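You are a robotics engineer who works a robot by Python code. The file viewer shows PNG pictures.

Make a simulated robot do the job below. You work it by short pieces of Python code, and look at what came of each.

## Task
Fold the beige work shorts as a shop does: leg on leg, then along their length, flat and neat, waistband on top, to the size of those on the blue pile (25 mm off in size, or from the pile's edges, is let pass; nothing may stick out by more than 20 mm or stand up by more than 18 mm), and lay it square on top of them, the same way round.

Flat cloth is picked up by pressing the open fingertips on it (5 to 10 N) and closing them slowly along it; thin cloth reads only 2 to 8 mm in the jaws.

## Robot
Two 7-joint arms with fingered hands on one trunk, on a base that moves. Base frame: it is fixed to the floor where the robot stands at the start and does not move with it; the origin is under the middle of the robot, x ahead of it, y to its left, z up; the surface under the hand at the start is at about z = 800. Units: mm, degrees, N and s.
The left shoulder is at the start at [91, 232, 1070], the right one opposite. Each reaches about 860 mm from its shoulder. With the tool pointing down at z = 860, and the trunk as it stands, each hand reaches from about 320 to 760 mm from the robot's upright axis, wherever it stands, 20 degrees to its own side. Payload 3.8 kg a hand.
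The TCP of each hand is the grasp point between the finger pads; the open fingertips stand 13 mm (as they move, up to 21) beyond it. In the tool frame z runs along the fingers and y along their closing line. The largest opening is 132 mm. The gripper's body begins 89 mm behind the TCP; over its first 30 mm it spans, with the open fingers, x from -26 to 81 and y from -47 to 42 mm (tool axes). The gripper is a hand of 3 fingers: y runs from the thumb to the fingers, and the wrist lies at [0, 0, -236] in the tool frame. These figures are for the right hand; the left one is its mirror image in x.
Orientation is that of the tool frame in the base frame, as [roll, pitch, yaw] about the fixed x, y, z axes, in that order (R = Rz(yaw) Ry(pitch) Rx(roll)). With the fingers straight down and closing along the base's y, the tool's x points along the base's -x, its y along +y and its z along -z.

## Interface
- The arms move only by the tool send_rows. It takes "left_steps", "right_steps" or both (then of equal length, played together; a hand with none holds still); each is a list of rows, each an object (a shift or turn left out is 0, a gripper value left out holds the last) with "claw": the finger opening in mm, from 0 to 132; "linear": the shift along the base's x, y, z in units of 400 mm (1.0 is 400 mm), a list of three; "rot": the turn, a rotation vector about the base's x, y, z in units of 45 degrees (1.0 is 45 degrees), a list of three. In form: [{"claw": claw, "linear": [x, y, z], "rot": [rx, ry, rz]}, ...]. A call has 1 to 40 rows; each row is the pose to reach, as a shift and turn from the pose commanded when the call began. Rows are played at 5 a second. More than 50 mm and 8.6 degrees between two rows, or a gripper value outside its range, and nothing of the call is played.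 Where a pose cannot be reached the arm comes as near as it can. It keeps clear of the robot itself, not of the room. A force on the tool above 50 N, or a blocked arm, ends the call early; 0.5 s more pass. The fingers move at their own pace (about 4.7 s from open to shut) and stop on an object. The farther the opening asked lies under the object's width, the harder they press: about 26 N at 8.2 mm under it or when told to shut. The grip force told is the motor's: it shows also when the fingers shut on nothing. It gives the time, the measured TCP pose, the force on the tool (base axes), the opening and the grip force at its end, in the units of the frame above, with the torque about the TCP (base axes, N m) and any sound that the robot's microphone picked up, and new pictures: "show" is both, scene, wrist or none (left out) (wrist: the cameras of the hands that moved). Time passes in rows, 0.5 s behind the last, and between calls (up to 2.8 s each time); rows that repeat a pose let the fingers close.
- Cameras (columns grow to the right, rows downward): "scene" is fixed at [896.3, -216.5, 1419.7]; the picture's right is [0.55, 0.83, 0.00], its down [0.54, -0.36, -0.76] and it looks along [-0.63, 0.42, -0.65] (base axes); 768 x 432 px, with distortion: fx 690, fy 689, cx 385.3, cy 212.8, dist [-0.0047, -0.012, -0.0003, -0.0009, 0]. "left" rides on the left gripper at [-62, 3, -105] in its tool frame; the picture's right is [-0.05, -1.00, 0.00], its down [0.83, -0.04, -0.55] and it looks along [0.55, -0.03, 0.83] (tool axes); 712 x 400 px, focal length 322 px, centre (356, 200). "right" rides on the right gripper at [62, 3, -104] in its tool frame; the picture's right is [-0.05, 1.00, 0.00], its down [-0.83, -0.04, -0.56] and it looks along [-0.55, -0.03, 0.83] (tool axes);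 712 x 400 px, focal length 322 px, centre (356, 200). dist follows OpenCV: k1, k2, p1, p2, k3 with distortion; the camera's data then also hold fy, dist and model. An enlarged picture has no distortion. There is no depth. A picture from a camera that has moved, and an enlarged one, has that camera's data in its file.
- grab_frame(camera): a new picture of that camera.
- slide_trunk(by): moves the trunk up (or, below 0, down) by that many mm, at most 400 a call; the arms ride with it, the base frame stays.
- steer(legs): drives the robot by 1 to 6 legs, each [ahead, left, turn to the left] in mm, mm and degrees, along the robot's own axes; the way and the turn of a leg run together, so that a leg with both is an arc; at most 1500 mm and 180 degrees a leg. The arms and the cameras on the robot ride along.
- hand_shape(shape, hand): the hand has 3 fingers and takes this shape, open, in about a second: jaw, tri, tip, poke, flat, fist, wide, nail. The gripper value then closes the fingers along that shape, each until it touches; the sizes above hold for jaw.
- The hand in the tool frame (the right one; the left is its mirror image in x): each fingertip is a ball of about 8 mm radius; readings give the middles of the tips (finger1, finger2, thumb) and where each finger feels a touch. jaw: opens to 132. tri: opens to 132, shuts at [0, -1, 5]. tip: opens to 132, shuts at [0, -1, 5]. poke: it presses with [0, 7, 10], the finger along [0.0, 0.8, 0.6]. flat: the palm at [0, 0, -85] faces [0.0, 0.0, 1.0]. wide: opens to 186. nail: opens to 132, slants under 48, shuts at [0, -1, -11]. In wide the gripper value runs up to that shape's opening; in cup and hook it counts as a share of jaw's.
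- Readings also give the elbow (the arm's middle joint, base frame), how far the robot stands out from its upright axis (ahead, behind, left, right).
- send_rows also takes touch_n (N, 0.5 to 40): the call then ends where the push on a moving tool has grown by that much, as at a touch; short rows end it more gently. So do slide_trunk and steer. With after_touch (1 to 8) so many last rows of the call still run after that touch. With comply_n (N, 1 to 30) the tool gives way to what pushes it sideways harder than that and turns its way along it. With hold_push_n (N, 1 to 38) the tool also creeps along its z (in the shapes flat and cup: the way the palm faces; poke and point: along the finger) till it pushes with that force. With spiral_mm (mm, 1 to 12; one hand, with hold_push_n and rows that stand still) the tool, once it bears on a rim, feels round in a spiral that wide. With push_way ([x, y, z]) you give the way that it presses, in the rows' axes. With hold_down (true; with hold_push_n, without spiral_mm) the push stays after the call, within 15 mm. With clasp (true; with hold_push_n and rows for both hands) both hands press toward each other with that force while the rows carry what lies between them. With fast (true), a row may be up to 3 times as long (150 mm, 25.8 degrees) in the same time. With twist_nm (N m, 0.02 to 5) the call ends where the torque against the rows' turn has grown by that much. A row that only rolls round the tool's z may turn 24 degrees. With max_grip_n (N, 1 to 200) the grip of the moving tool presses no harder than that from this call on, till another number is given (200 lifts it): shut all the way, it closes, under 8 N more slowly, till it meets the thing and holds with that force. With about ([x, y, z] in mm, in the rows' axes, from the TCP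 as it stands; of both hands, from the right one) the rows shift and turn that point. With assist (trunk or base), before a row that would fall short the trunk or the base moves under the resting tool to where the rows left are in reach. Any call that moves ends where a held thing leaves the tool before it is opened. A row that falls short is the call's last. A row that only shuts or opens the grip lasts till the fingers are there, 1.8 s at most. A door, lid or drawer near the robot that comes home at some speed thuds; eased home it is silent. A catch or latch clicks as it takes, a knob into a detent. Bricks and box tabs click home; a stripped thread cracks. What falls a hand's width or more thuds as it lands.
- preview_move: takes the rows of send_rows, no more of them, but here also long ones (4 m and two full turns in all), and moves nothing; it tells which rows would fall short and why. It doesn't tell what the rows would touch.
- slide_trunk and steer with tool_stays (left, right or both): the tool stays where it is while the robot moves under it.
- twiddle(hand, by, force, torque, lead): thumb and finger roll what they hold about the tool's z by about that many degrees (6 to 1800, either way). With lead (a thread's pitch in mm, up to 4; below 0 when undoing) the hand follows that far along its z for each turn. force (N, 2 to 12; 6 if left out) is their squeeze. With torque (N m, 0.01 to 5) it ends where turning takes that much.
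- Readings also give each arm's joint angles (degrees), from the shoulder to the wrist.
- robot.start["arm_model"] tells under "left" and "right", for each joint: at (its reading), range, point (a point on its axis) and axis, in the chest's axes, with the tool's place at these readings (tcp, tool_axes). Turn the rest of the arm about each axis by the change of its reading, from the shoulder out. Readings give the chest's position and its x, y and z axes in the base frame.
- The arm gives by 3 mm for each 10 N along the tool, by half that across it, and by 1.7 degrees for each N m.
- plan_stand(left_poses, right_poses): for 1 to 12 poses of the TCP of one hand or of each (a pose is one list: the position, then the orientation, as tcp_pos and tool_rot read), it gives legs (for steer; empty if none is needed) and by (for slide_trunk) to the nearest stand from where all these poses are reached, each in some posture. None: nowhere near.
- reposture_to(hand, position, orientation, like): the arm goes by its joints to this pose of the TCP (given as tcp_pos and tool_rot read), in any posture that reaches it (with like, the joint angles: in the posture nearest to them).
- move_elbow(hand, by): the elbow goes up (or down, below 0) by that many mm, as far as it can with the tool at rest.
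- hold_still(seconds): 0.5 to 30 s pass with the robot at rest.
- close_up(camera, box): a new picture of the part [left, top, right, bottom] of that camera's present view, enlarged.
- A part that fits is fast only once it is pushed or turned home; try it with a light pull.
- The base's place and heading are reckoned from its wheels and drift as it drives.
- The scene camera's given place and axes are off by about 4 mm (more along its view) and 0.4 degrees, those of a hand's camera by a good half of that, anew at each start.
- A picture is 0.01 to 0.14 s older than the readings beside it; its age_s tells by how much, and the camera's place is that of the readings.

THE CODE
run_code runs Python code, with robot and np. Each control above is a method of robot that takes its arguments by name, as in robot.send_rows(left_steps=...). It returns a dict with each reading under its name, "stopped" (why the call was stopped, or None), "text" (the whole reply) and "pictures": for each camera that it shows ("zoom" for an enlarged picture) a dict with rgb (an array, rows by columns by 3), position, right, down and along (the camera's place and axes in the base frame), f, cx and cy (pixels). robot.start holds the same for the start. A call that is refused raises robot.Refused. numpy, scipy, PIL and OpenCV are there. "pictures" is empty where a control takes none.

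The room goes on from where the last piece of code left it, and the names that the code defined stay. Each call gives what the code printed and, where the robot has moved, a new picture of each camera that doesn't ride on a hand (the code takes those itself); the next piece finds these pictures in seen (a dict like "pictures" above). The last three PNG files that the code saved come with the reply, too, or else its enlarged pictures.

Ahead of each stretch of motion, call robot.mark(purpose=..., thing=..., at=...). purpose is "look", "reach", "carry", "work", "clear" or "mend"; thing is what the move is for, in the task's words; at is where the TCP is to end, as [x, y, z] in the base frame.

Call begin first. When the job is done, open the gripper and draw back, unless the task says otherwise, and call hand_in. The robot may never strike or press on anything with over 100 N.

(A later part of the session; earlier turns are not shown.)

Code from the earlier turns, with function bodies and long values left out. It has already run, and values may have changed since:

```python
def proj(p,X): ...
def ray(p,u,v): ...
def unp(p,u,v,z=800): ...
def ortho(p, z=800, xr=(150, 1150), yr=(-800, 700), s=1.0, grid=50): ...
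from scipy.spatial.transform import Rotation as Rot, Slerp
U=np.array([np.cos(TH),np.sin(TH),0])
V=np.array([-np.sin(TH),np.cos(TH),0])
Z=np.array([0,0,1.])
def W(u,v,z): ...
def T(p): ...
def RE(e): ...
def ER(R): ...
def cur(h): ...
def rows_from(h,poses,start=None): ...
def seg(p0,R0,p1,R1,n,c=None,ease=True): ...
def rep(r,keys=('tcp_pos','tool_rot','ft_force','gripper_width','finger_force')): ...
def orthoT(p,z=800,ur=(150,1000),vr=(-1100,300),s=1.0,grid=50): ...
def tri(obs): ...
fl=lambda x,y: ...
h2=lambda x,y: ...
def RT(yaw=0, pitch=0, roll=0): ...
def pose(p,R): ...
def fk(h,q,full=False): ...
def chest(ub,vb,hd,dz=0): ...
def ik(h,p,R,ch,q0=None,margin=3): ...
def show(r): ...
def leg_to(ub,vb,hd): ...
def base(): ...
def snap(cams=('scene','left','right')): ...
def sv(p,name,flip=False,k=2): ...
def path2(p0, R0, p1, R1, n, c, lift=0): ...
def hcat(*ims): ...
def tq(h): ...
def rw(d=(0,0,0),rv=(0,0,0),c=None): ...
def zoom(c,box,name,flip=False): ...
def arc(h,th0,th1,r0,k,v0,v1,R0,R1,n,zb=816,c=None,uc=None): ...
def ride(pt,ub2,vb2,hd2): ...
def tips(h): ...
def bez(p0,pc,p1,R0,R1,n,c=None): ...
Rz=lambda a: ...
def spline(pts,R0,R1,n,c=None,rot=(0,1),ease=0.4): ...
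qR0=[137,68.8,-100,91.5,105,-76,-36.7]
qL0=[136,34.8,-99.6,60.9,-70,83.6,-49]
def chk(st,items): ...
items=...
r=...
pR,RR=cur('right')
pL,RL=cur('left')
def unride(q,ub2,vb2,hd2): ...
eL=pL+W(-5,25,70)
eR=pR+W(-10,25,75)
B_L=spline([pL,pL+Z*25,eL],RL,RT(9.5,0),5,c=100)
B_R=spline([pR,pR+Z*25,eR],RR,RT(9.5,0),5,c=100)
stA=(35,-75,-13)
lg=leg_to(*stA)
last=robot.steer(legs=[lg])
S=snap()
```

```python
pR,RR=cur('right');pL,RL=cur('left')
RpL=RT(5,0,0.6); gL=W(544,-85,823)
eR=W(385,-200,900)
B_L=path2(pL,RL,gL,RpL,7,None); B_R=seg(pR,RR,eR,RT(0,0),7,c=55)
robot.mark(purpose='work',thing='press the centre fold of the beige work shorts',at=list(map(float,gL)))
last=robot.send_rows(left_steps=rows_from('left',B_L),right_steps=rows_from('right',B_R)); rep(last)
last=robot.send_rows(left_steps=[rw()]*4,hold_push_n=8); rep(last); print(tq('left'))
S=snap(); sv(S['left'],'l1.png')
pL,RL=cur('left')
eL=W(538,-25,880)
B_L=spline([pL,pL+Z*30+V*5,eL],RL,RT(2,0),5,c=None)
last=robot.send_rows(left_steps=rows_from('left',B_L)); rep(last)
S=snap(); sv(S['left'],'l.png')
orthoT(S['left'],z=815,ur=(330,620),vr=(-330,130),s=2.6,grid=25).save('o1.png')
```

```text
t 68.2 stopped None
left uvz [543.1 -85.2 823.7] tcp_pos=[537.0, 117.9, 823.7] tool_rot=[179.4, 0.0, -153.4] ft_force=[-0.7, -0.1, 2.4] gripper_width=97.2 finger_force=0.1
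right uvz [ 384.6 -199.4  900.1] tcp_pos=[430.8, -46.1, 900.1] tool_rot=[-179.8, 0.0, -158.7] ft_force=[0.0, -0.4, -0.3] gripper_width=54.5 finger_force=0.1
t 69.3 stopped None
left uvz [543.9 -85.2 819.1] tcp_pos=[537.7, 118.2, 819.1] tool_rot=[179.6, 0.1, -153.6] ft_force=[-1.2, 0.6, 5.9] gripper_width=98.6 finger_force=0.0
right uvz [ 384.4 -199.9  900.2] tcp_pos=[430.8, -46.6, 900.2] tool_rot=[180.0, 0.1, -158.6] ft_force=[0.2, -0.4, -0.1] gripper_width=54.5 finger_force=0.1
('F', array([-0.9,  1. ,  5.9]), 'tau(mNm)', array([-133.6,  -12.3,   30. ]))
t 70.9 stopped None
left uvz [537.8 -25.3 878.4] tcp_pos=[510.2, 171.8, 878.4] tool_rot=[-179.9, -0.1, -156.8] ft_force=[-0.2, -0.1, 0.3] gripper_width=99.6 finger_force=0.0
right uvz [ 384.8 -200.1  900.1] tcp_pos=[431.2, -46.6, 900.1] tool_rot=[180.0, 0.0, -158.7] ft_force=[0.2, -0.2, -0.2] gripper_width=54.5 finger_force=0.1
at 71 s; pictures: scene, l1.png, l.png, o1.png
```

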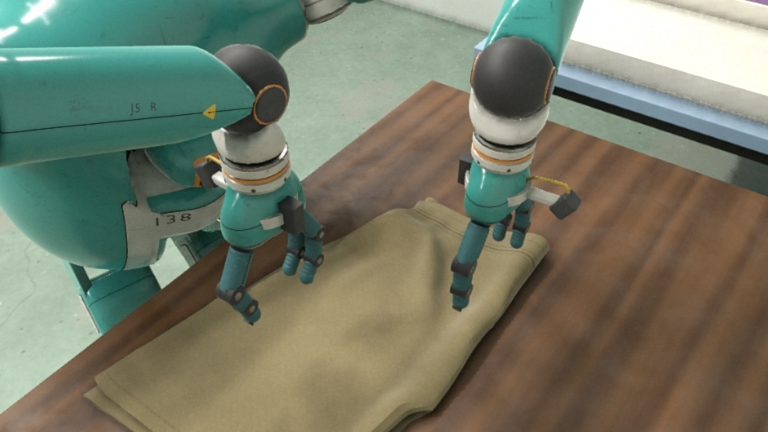

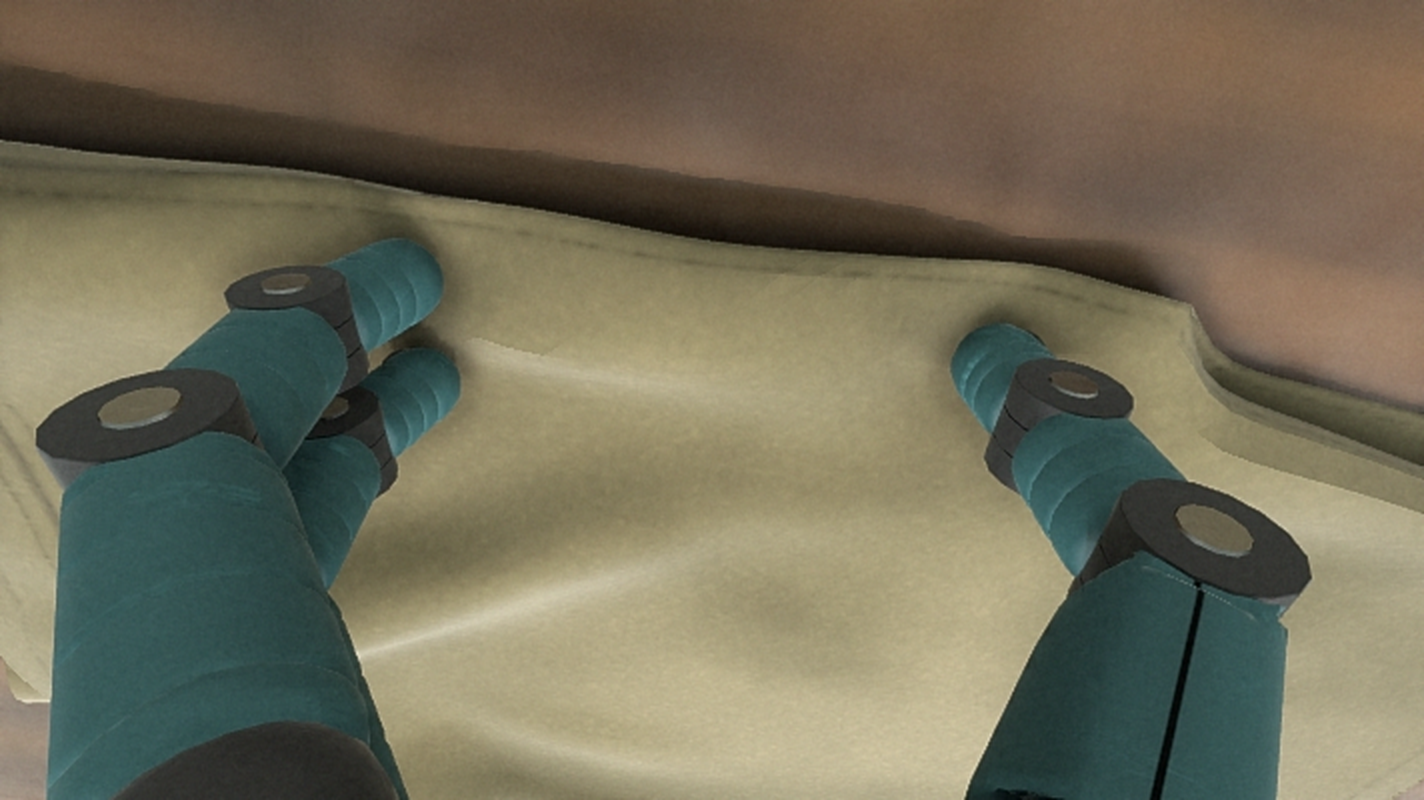

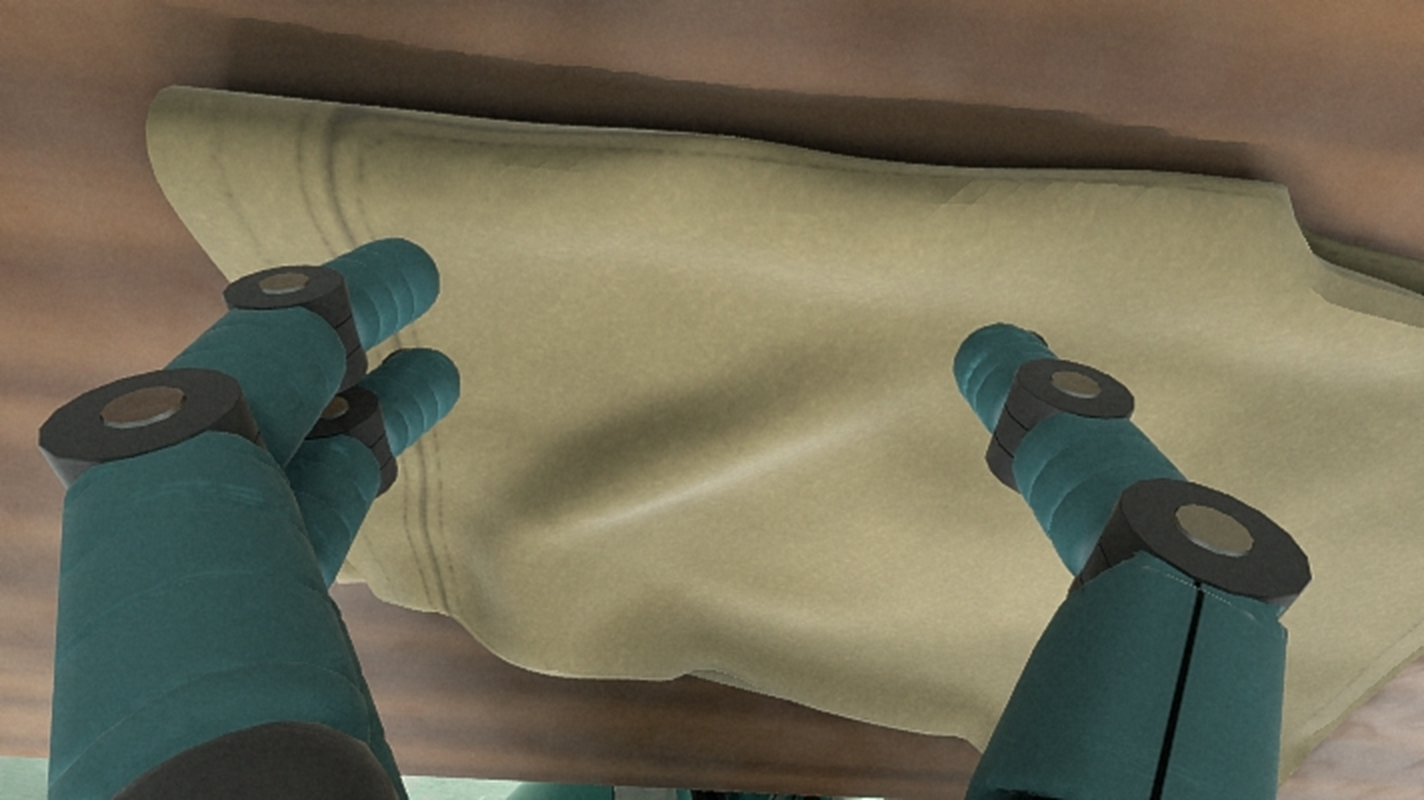

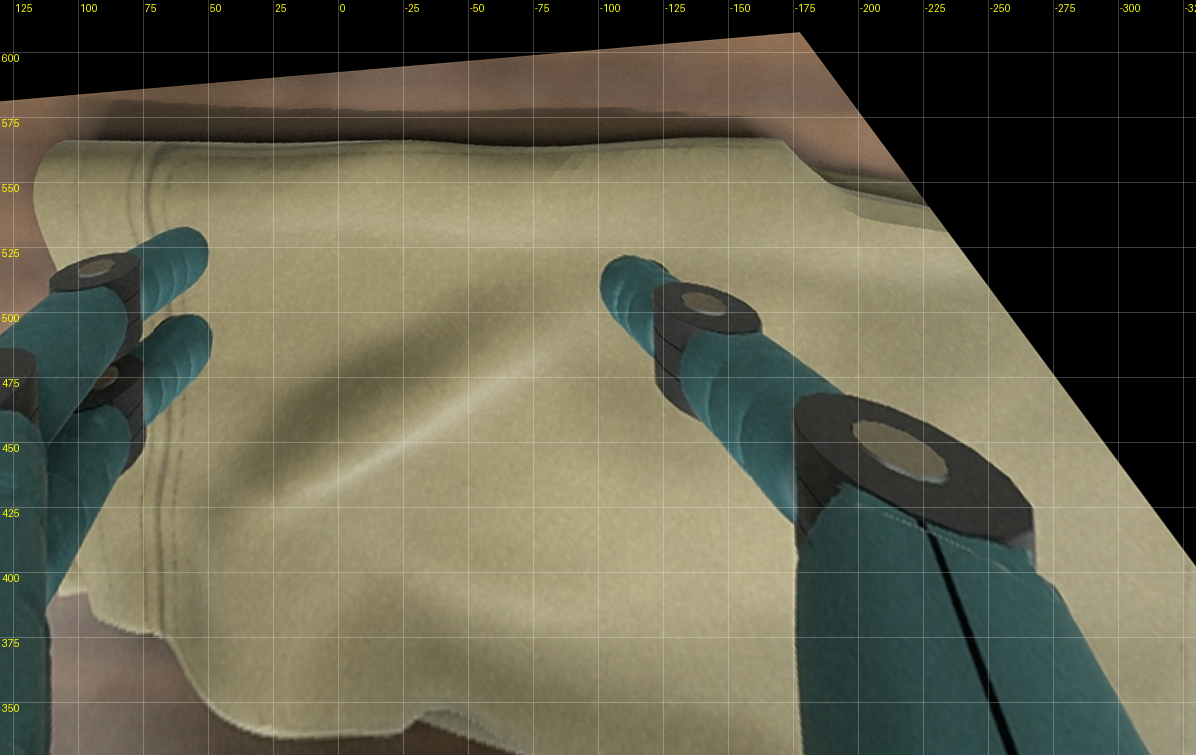

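```python
pR,RR=cur('right');pL,RL=cur('left')
RgL=RT(0,0,2); RgR=RT(0,0,2)
aL=W(531,60,858); aR=W(409,58,858)
B_L=path2(pL,RL,aL,RgL,9,57); B_R=path2(pR,RR,aR,RgR,9,57)
rL=rows_from('left',B_L);rR=rows_from('right',B_R)
tx=robot.preview_move(left_steps=rL,right_steps=rR)['text']; print(tx)
if tx.startswith('every'):
    robot.mark(purpose='reach',thing='waistband of the beige work shorts',at=list(map(float,aR-Z*36)))
    last=robot.send_rows(left_steps=rL,right_steps=rR); rep(last); print(last['left_joint angles'],last['right_joint angles'])
    S=snap(); sv(S['left'],'l.png'); sv(S['right'],'r.png',True)
    hcat(orthoT(S['left'],z=810,ur=(340,600),vr=(-60,160),s=3,grid=25),orthoT(S['right'],z=810,ur=(340,600),vr=(-60,160),s=3,grid=25)).save('o.png')
```

```text
every row is in reach
left fingertips at the last pose, as now bent (base frame): [[463.0, 308.0, 855.0], [440.0, 299.0, 855.0], [494.0, 194.0, 851.0]]
right fingertips at the last pose, as now bent (base frame): [[335.0, 232.0, 855.0], [357.0, 242.0, 855.0], [372.0, 170.0, 853.0]]
t 73.8 stopped None
left uvz [531.3  60.9 858. ] tcp_pos=[472.9, 249.7, 858.0] tool_rot=[177.7, 0.1, -158.4] ft_force=[-0.2, 0.2, 0.0] gripper_width=56.9 finger_force=0.0
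right uvz [408.9  59.3 858.2] tcp_pos=[359.4, 203.8, 858.2] tool_rot=[178.3, 0.0, -158.7] ft_force=[0.0, -0.3, 0.1] gripper_width=56.9 finger_force=0.0
[136.2, 81.8, -108.1, 119.5, -76.7, 74.2, -16.6] [144.1, 7.8, -92.5, 83.0, 114.7, -70.1, -3.3]
at 74 s; pictures: scene, l.png, r.png, o.png
```

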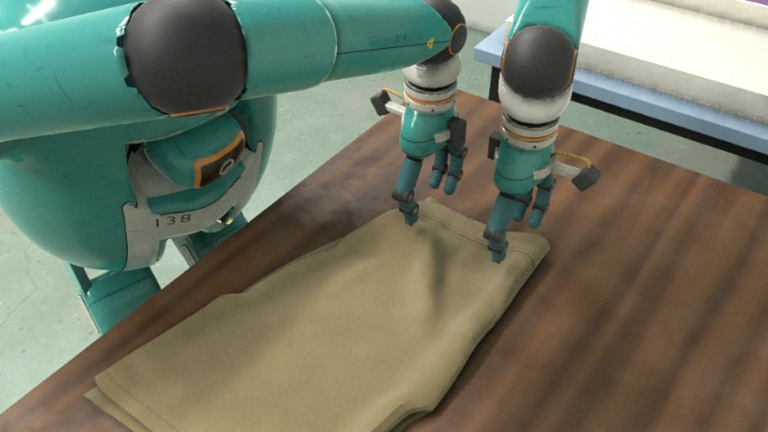

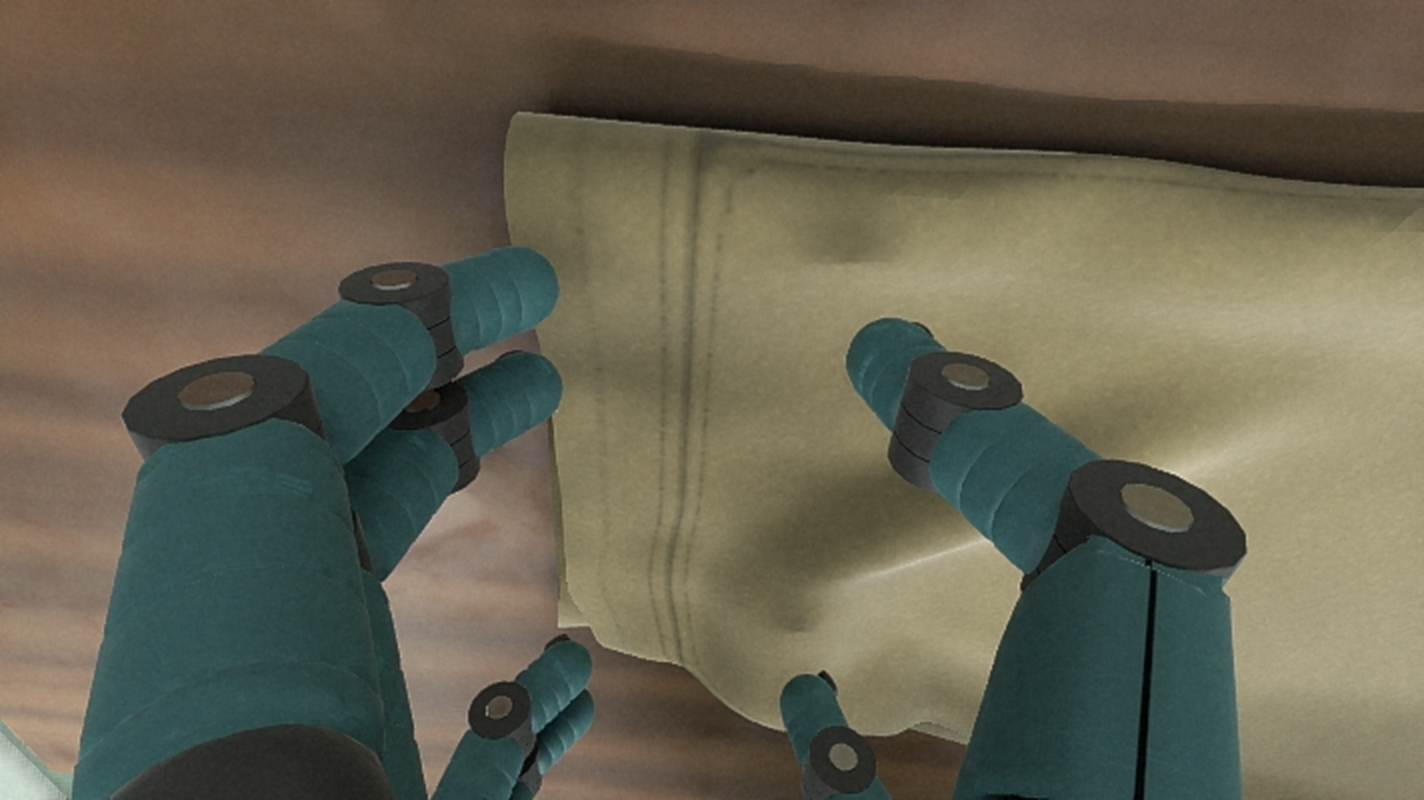

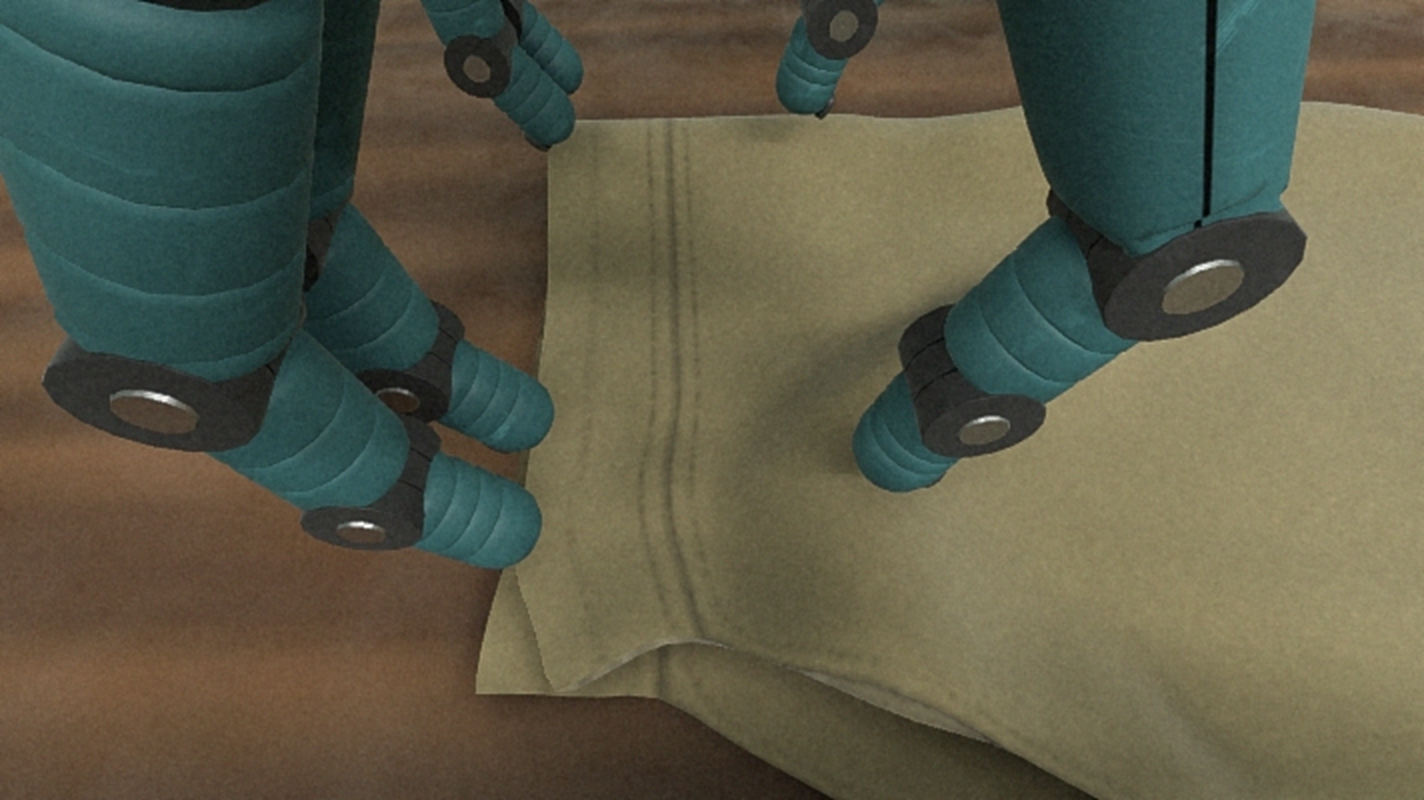

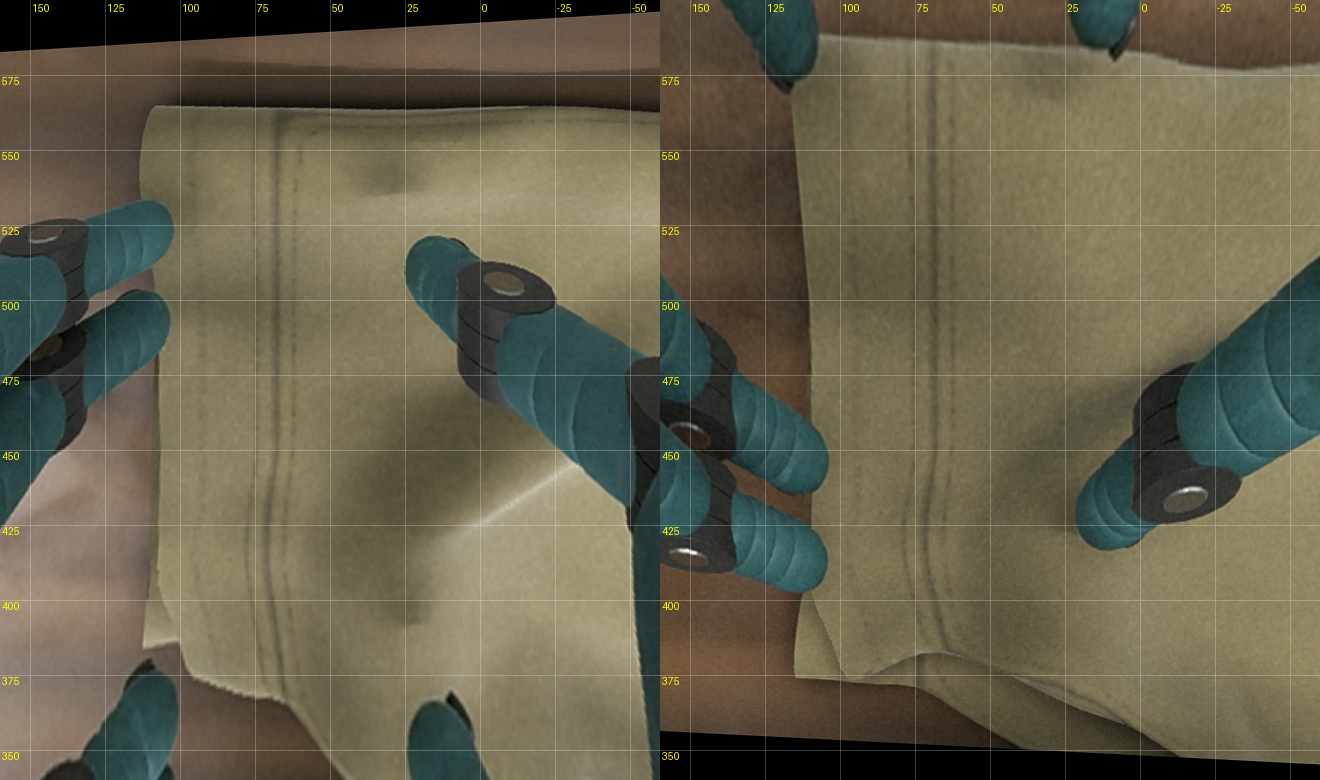

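```python
pR,RR=cur('right');pL,RL=cur('left')
gL=W(530,57,823); gR=W(403,57,823)
last=robot.send_rows(left_steps=rows_from('left',path2(pL,RL,gL,RgL,4,57)),right_steps=rows_from('right',path2(pR,RR,gR,RgR,4,57))); rep(last)
last=robot.send_rows(left_steps=[rw()]*4,right_steps=[rw()]*4,hold_push_n=8); rep(last); print(tq('left'),tq('right'))
print([T(t) for t in tips('left')],[T(t) for t in tips('right')])
S=snap(); sv(S['left'],'l.png'); sv(S['right'],'r.png',True)
```

```text
t 75.1 stopped None
left uvz [529.9  56.5 822.3] tcp_pos=[473.2, 245.1, 822.3] tool_rot=[177.7, 0.1, -158.9] ft_force=[-0.3, 0.3, 0.3] gripper_width=56.9 finger_force=0.0
right uvz [402.3  56.5 822.8] tcp_pos=[354.3, 198.8, 822.8] tool_rot=[177.7, 0.1, -158.7] ft_force=[0.4, 0.0, 0.6] gripper_width=56.9 finger_force=0.1
t 76.2 stopped None
left uvz [529.6  55.9 818.6] tcp_pos=[473.1, 244.4, 818.6] tool_rot=[178.1, 0.2, -158.9] ft_force=[-0.1, 0.2, 8.6] gripper_width=57.1 finger_force=0.0
right uvz [402.5  56.5 819.9] tcp_pos=[354.5, 198.9, 819.9] tool_rot=[177.9, 0.4, -158.7] ft_force=[0.6, -0.2, 8.6] gripper_width=57.1 finger_force=0.0
('F', array([-0. ,  0.2,  8.6]), 'tau(mNm)', array([-285.8,  -17.4,    0. ])) ('F', array([ 0.5, -0.4,  8.6]), 'tau(mNm)', array([-236.1,   27.6,   20. ]))
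[array([541.5,  93.3, 814.6]), array([517.1,  93.1, 814.7]), array([529.3,  19.2, 813.4])] [array([391.1,  93.2, 815.9]), array([415.1,  92.9, 816.4]), array([402.9,  20.2, 814.4])]
at 76 s; pictures: scene, l.png, r.png
```

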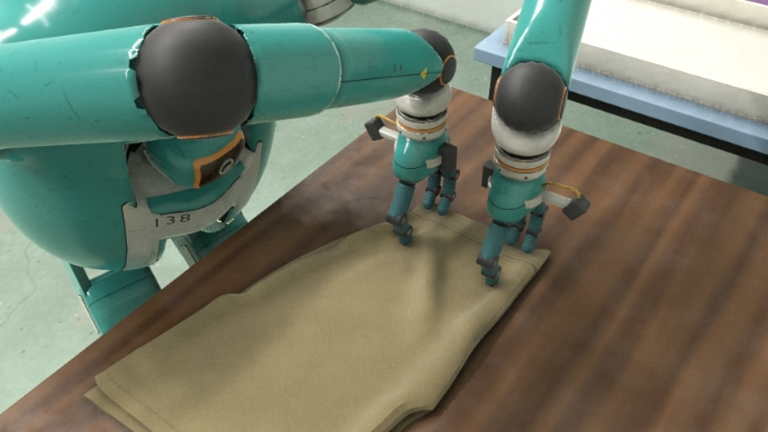

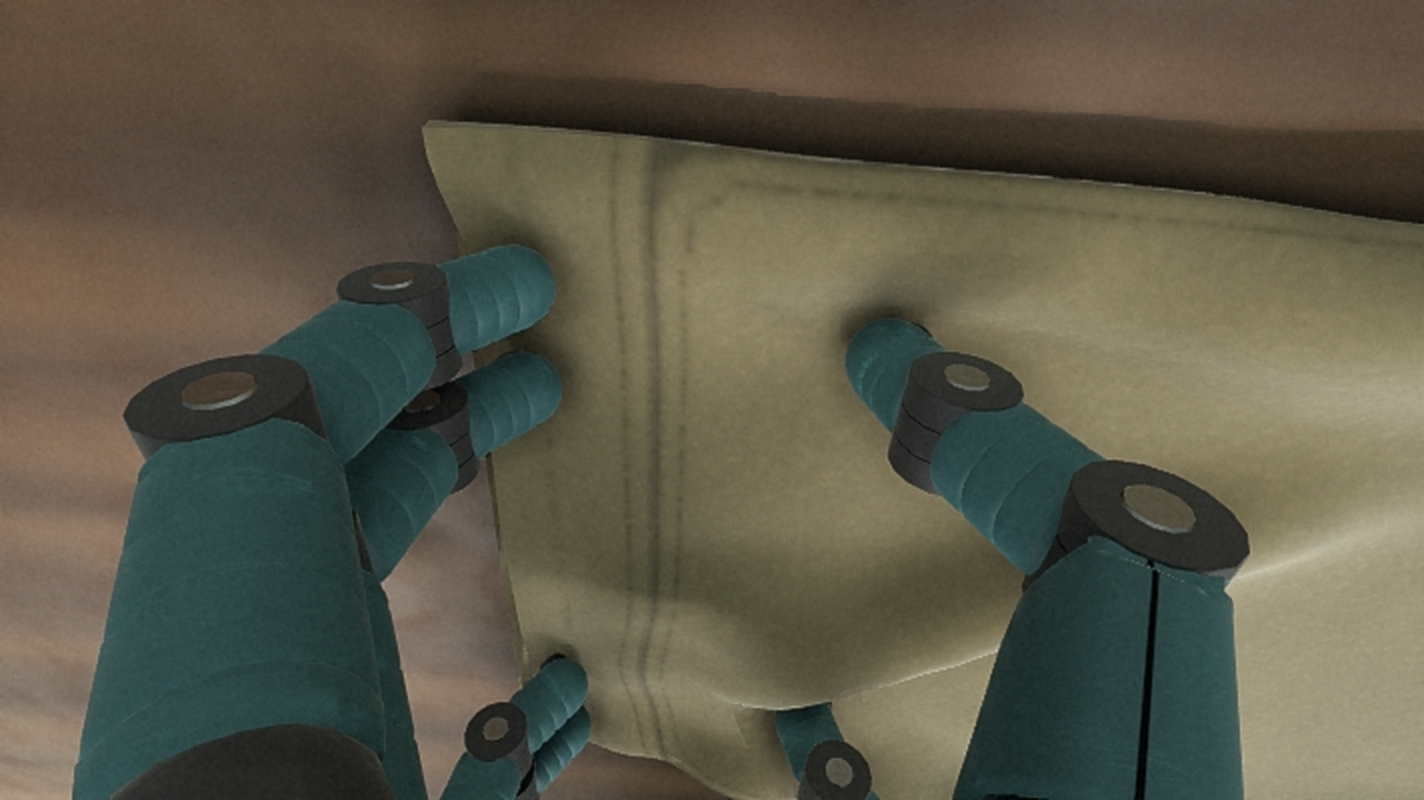

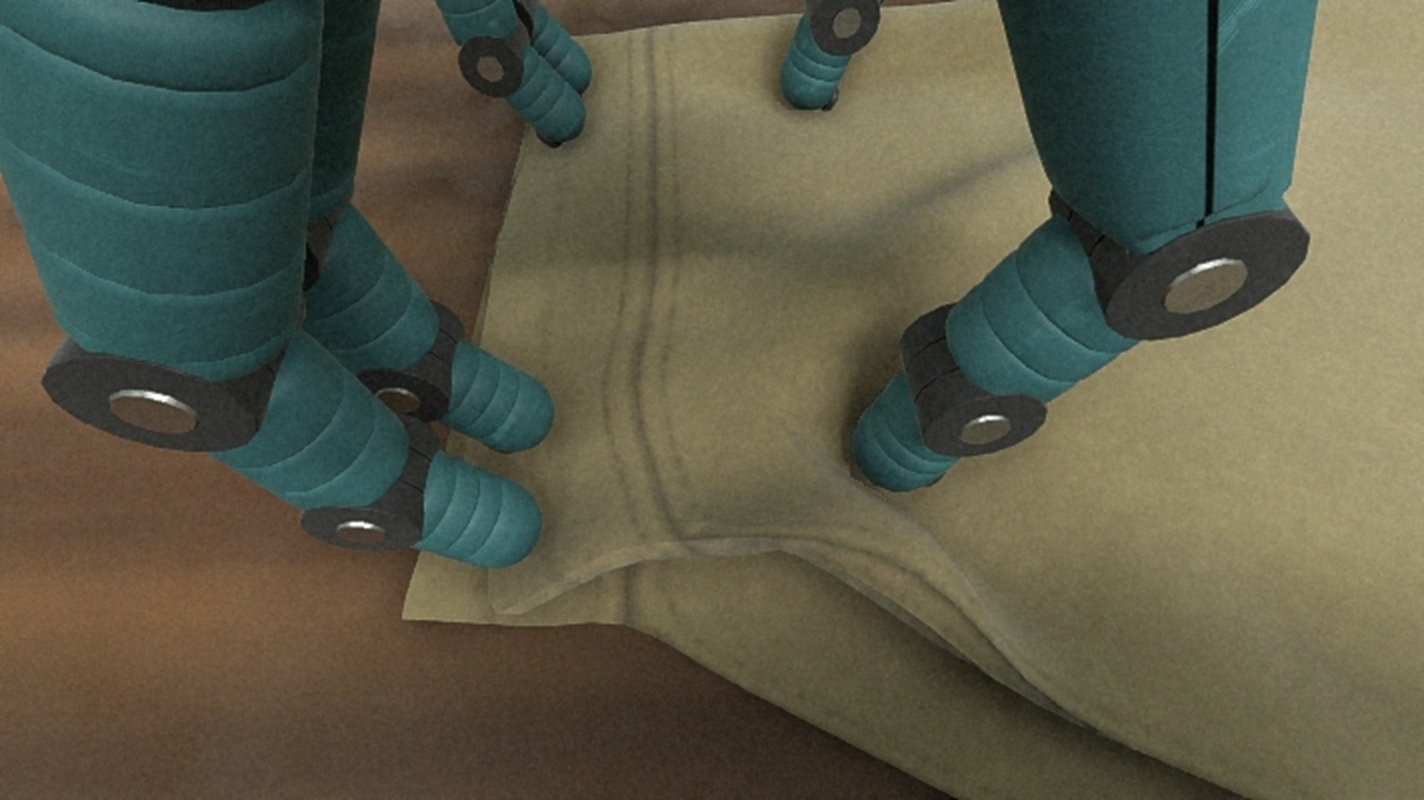

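```python
L=[rw((0,0,-0.5),(-1.0,0,0),57),rw((0,0,-1),(-1.3,0,0),57),rw((0,-1,-1.3),(-1.3,0,0),53),rw((0,-3,-1.6),(-1.3,0,0),53),rw((0,-6,-2),(-1.1,0,0),50),rw((0,-9,-2.3),(-1.0,0,0),50)]
last=robot.send_rows(left_steps=L,right_steps=L,hold_push_n=9,max_grip_n=14); rep(last); print(tq('left'),tq('right'));print(last['left_fingertips'],last['right_fingertips'])
S=snap(); sv(S['left'],'l.png'); sv(S['right'],'r.png',True)
```

```text
t 77.9 stopped None
left uvz [529.4  48.2 817.4] tcp_pos=[475.7, 237.2, 817.4] tool_rot=[178.9, 0.2, -158.9] ft_force=[-2.7, 2.5, 10.8] gripper_width=36.5 finger_force=0.9
right uvz [402.7  50.4 818.7] tcp_pos=[356.9, 193.2, 818.7] tool_rot=[178.6, 0.3, -158.7] ft_force=[-0.4, 2.3, 10.2] gripper_width=35.8 finger_force=1.1
('F', array([-1.6,  3.3, 10.8]), 'tau(mNm)', array([16.6, 15. , 10. ])) ('F', array([ 0.5,  2.3, 10.2]), 'tau(mNm)', array([61.1, 19.1,  0. ]))
[[-11.9, 25.0, 4.7], [12.4, 25.6, 4.8], [0.3, -23.7, 3.0]] [[11.6, 25.3, 3.5], [-12.2, 24.5, 4.2], [-0.2, -21.9, 2.2]]
at 78 s; pictures: scene, l.png, r.png
```

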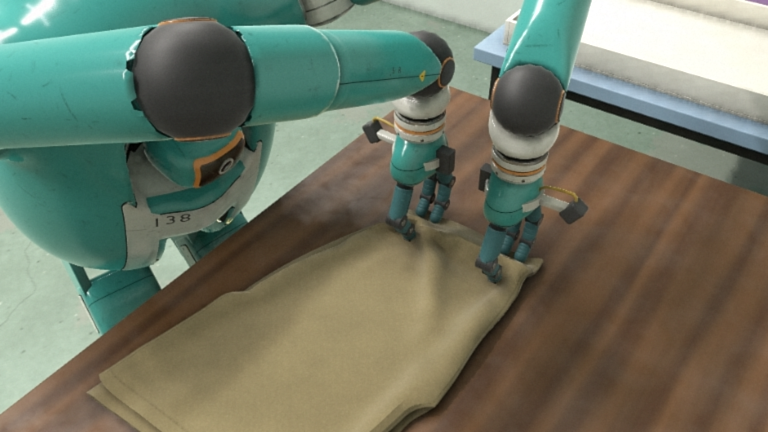

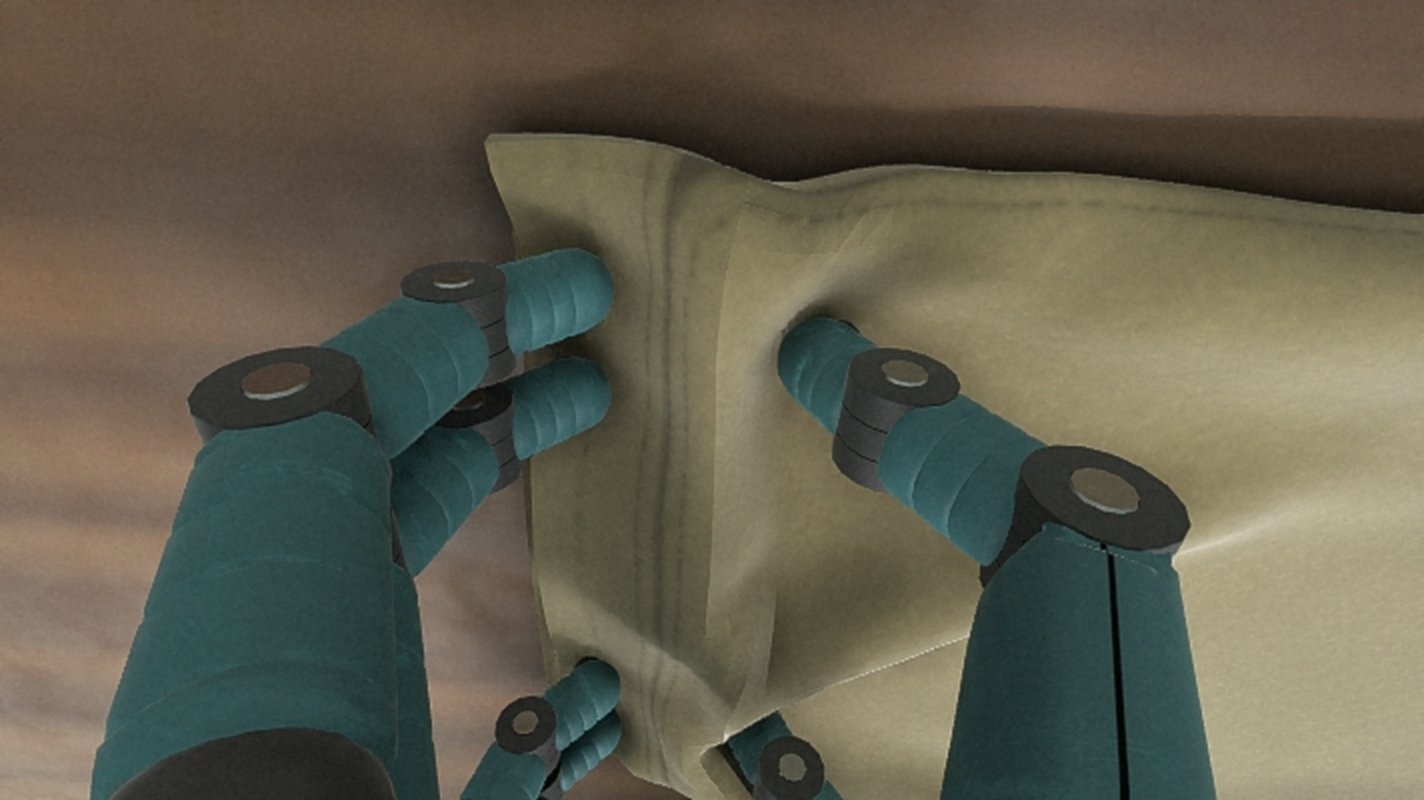

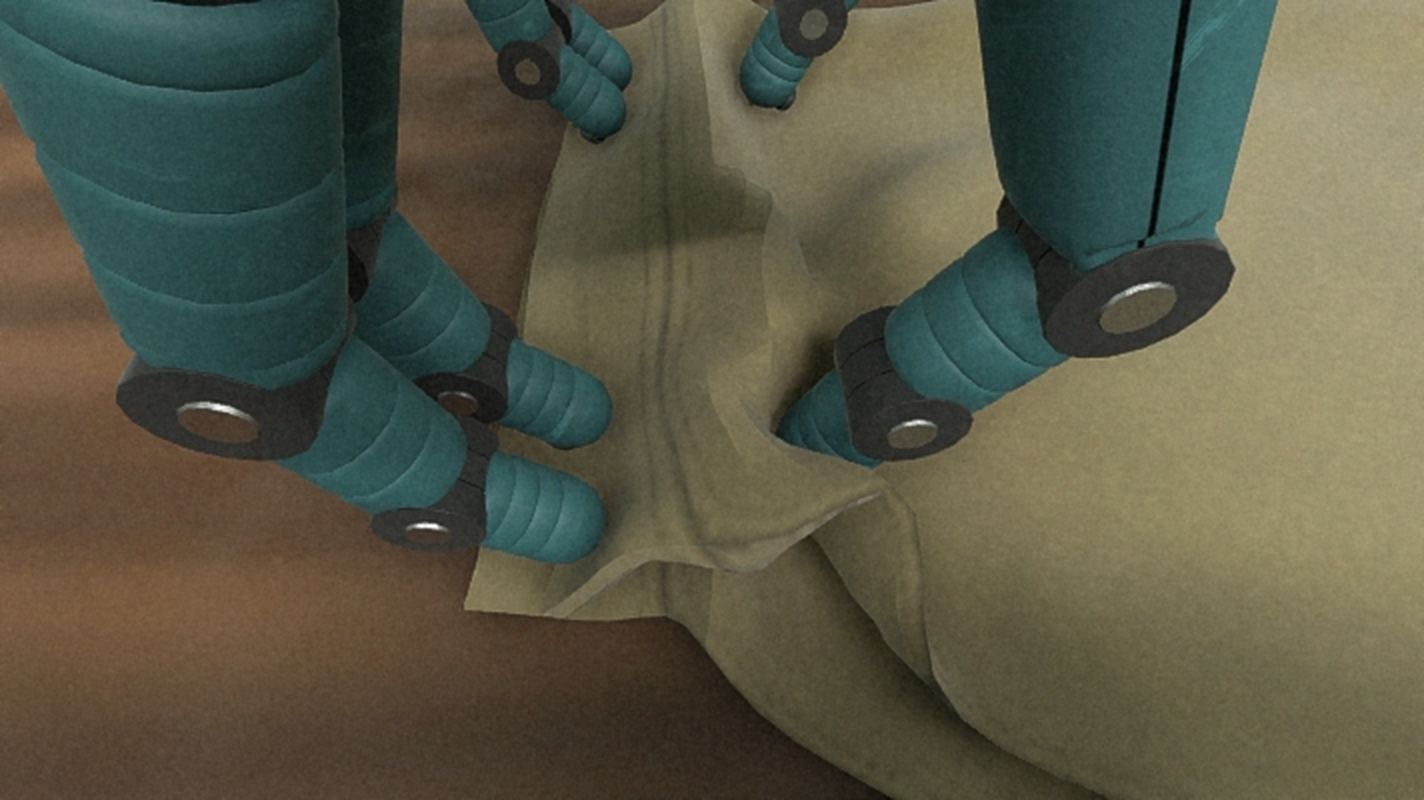

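```python
L=[rw((0,-2,-0.5),(0.5,0,0),47),rw((0,-5,-1.2),(1.2,0,0),44),rw((0,-8,-2),(2,0,0),41),rw((0,-10,-2.5),(2.5,0,0),30)]+[rw((0,-11,-2.5),(2.5,0,0),0)]*2
last=robot.send_rows(left_steps=L,right_steps=L,hold_push_n=9,max_grip_n=14); rep(last); print(tq('left'),tq('right'));print(last['left_fingertips'],last['right_fingertips'])
S=snap(); sv(S['left'],'l.png'); sv(S['right'],'r.png',True); z=zoom('scene',[60,130,580,432],'z1.png')
```

```text
t 81.6 stopped None
left uvz [529.3  36.1 818.9] tcp_pos=[480.0, 225.9, 818.9] tool_rot=[176.7, 0.0, -158.9] ft_force=[-2.2, 0.3, 6.6] gripper_width=9.4 finger_force=14.0
right uvz [403.2  38.1 820.2] tcp_pos=[361.8, 181.9, 820.2] tool_rot=[176.3, 0.3, -158.9] ft_force=[0.5, 1.5, 7.7] gripper_width=9.6 finger_force=14.2
('F', array([-1.9,  1.1,  6.6]), 'tau(mNm)', array([-157.9,    7.9,  -20. ])) ('F', array([1. , 1.2, 7.7]), 'tau(mNm)', array([ 30. , -33.2,  20. ]))
[[-12.0, 6.2, 4.9], [12.0, 8.1, 3.9], [-0.4, -15.8, 3.4]] [[12.2, 8.4, 5.1], [-11.7, 7.1, 4.5], [0.1, -15.6, 2.8]]
at 82 s; pictures: scene, l.png, r.png, z1.png
```

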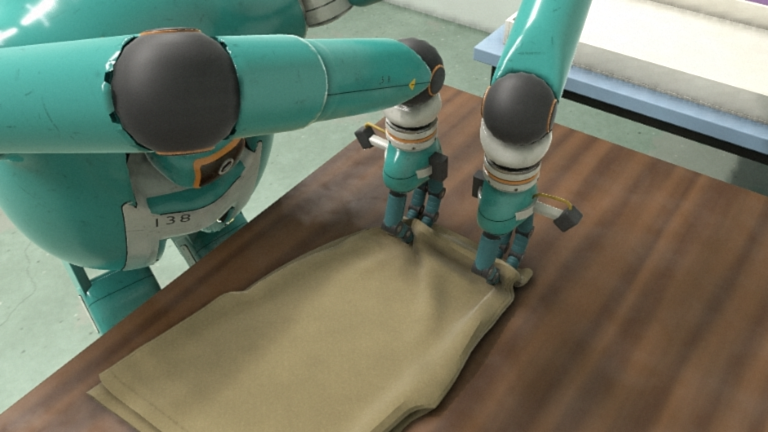

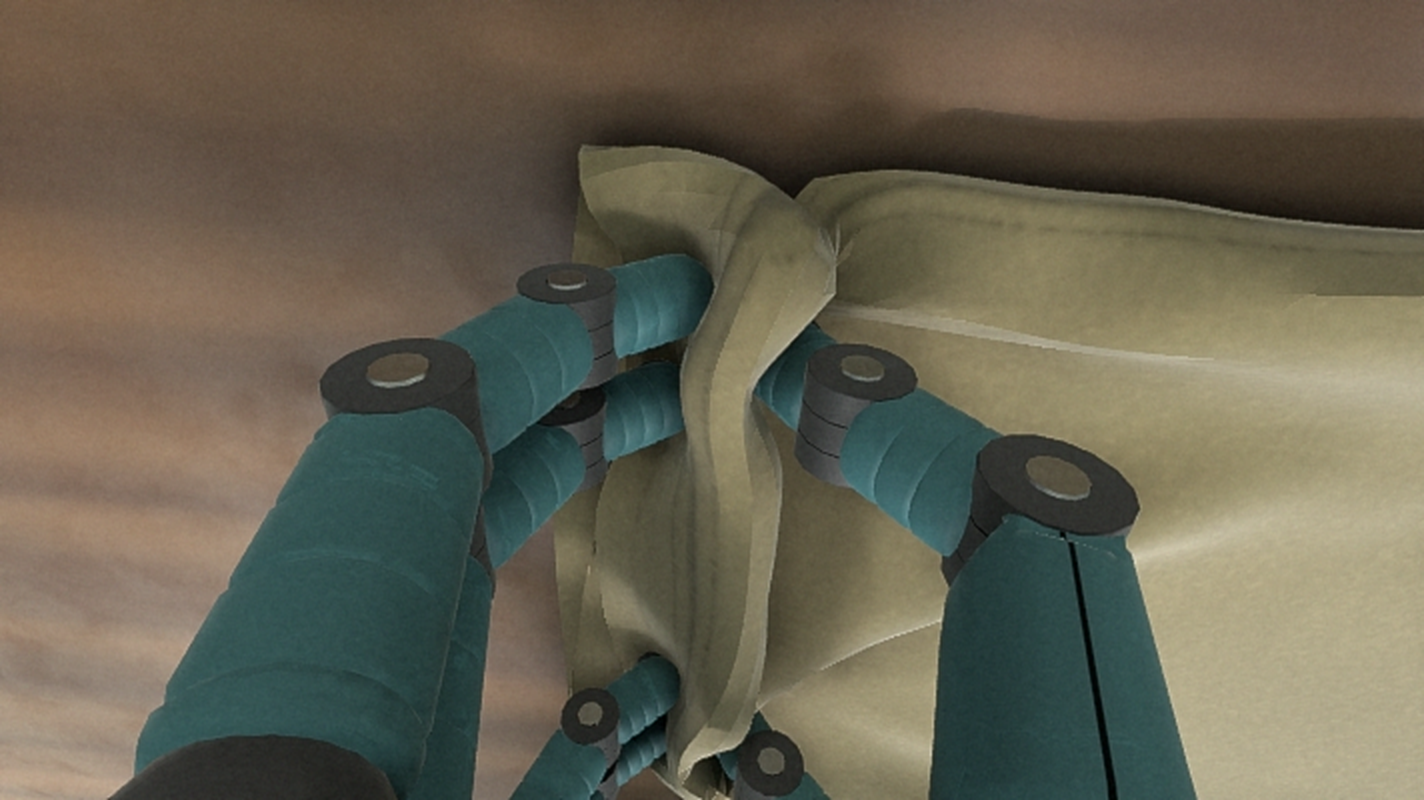

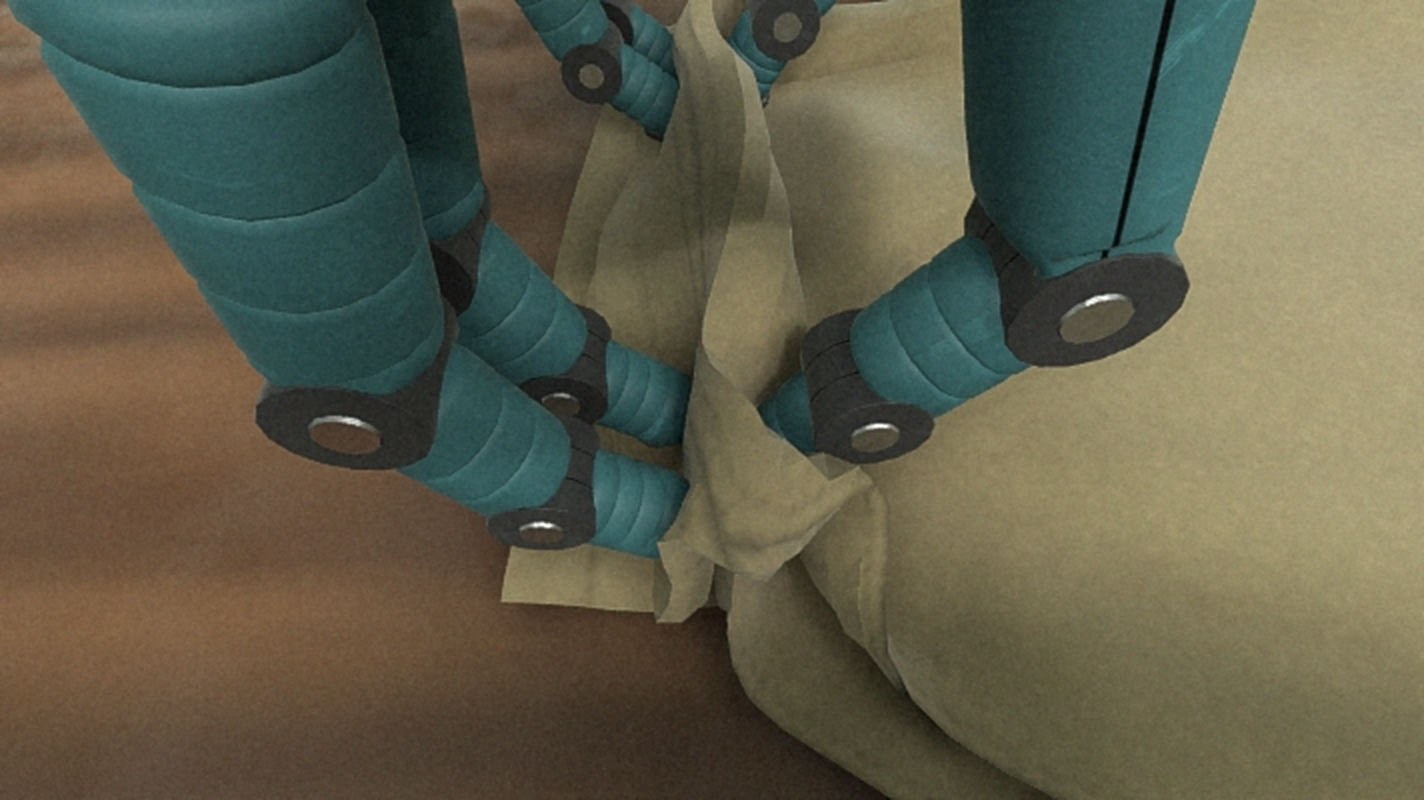

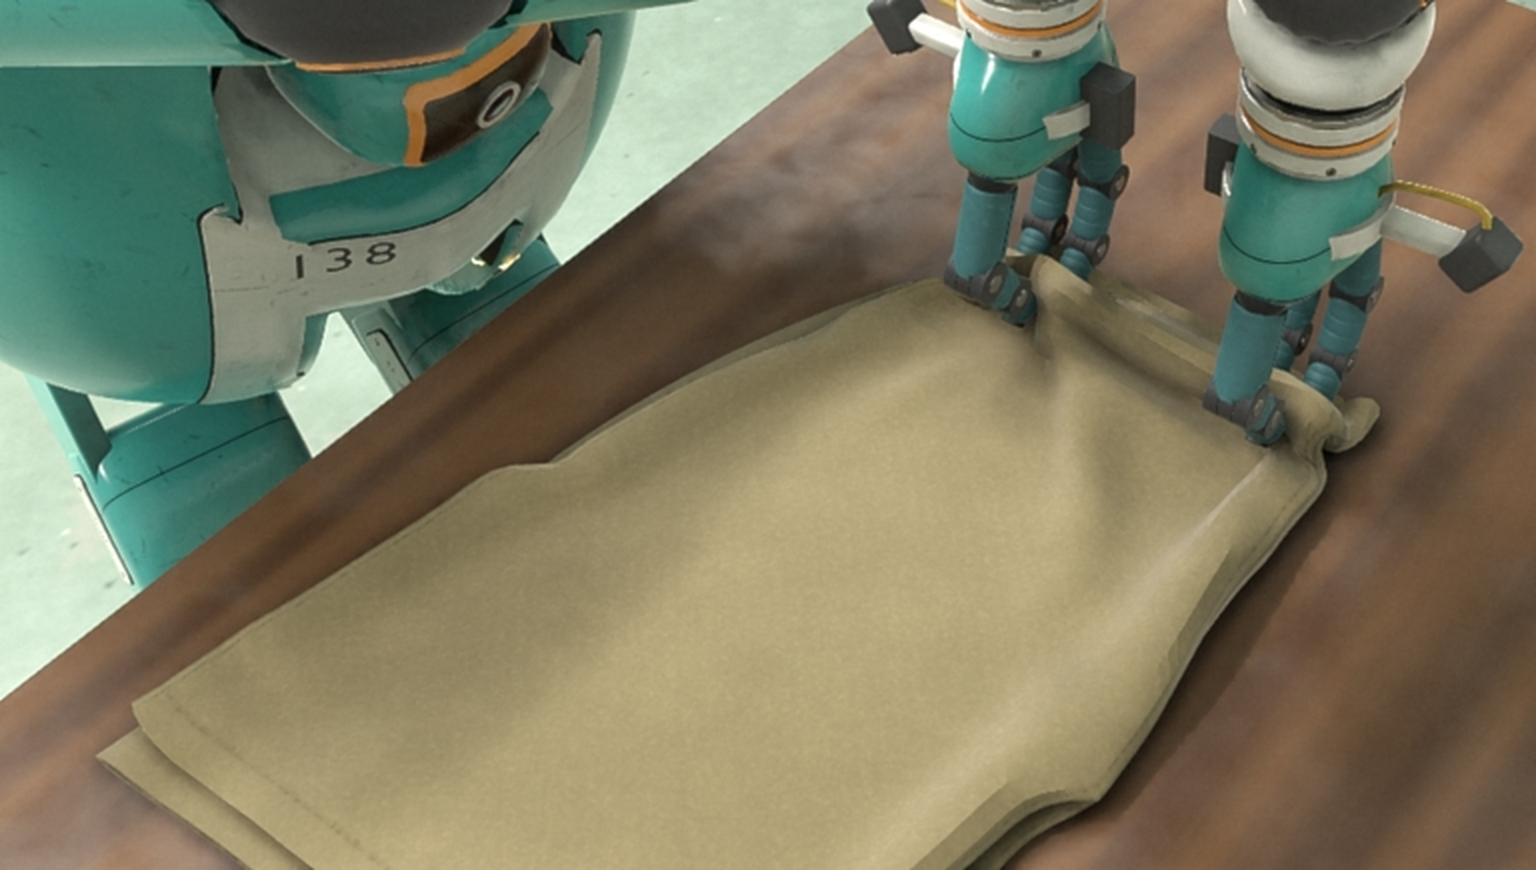

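```python
pR,RR=cur('right');pL,RL=cur('left')
L=[rw((0,0,4)),rw((0,-2,12)),rw((0,-5,24)),rw((0,-10,38)),rw((0,-16,52))]
robot.mark(purpose='work',thing='fold the waistband of the beige work shorts over the legs',at=list(map(float,W(403,-335,845))))
last=robot.send_rows(left_steps=L,right_steps=L); rep(last); print(last['left_fingertips'],last['right_fingertips'])
S=snap(); sv(S['left'],'l.png'); sv(S['right'],'r.png',True); z=zoom('scene',[330,170,580,340],'z1.png')
```

```text
t 83.1 stopped None
left uvz [529.5  20.9 867.9] tcp_pos=[485.7, 211.8, 867.9] tool_rot=[176.6, -0.1, -158.9] ft_force=[-1.5, 0.1, -0.3] gripper_width=8.2 finger_force=13.7
right uvz [402.9  20.5 868.3] tcp_pos=[367.9, 165.4, 868.3] tool_rot=[176.5, 0.1, -158.8] ft_force=[1.2, 0.2, -0.3] gripper_width=8.9 finger_force=14.1
[[-11.8, 4.8, 4.5], [11.7, 7.7, 3.7], [-0.4, -15.8, 3.4]] [[12.1, 6.8, 5.2], [-11.4, 6.3, 5.7], [0.1, -15.6, 2.8]]
at 83 s; pictures: scene, l.png, r.png, z1.png
```

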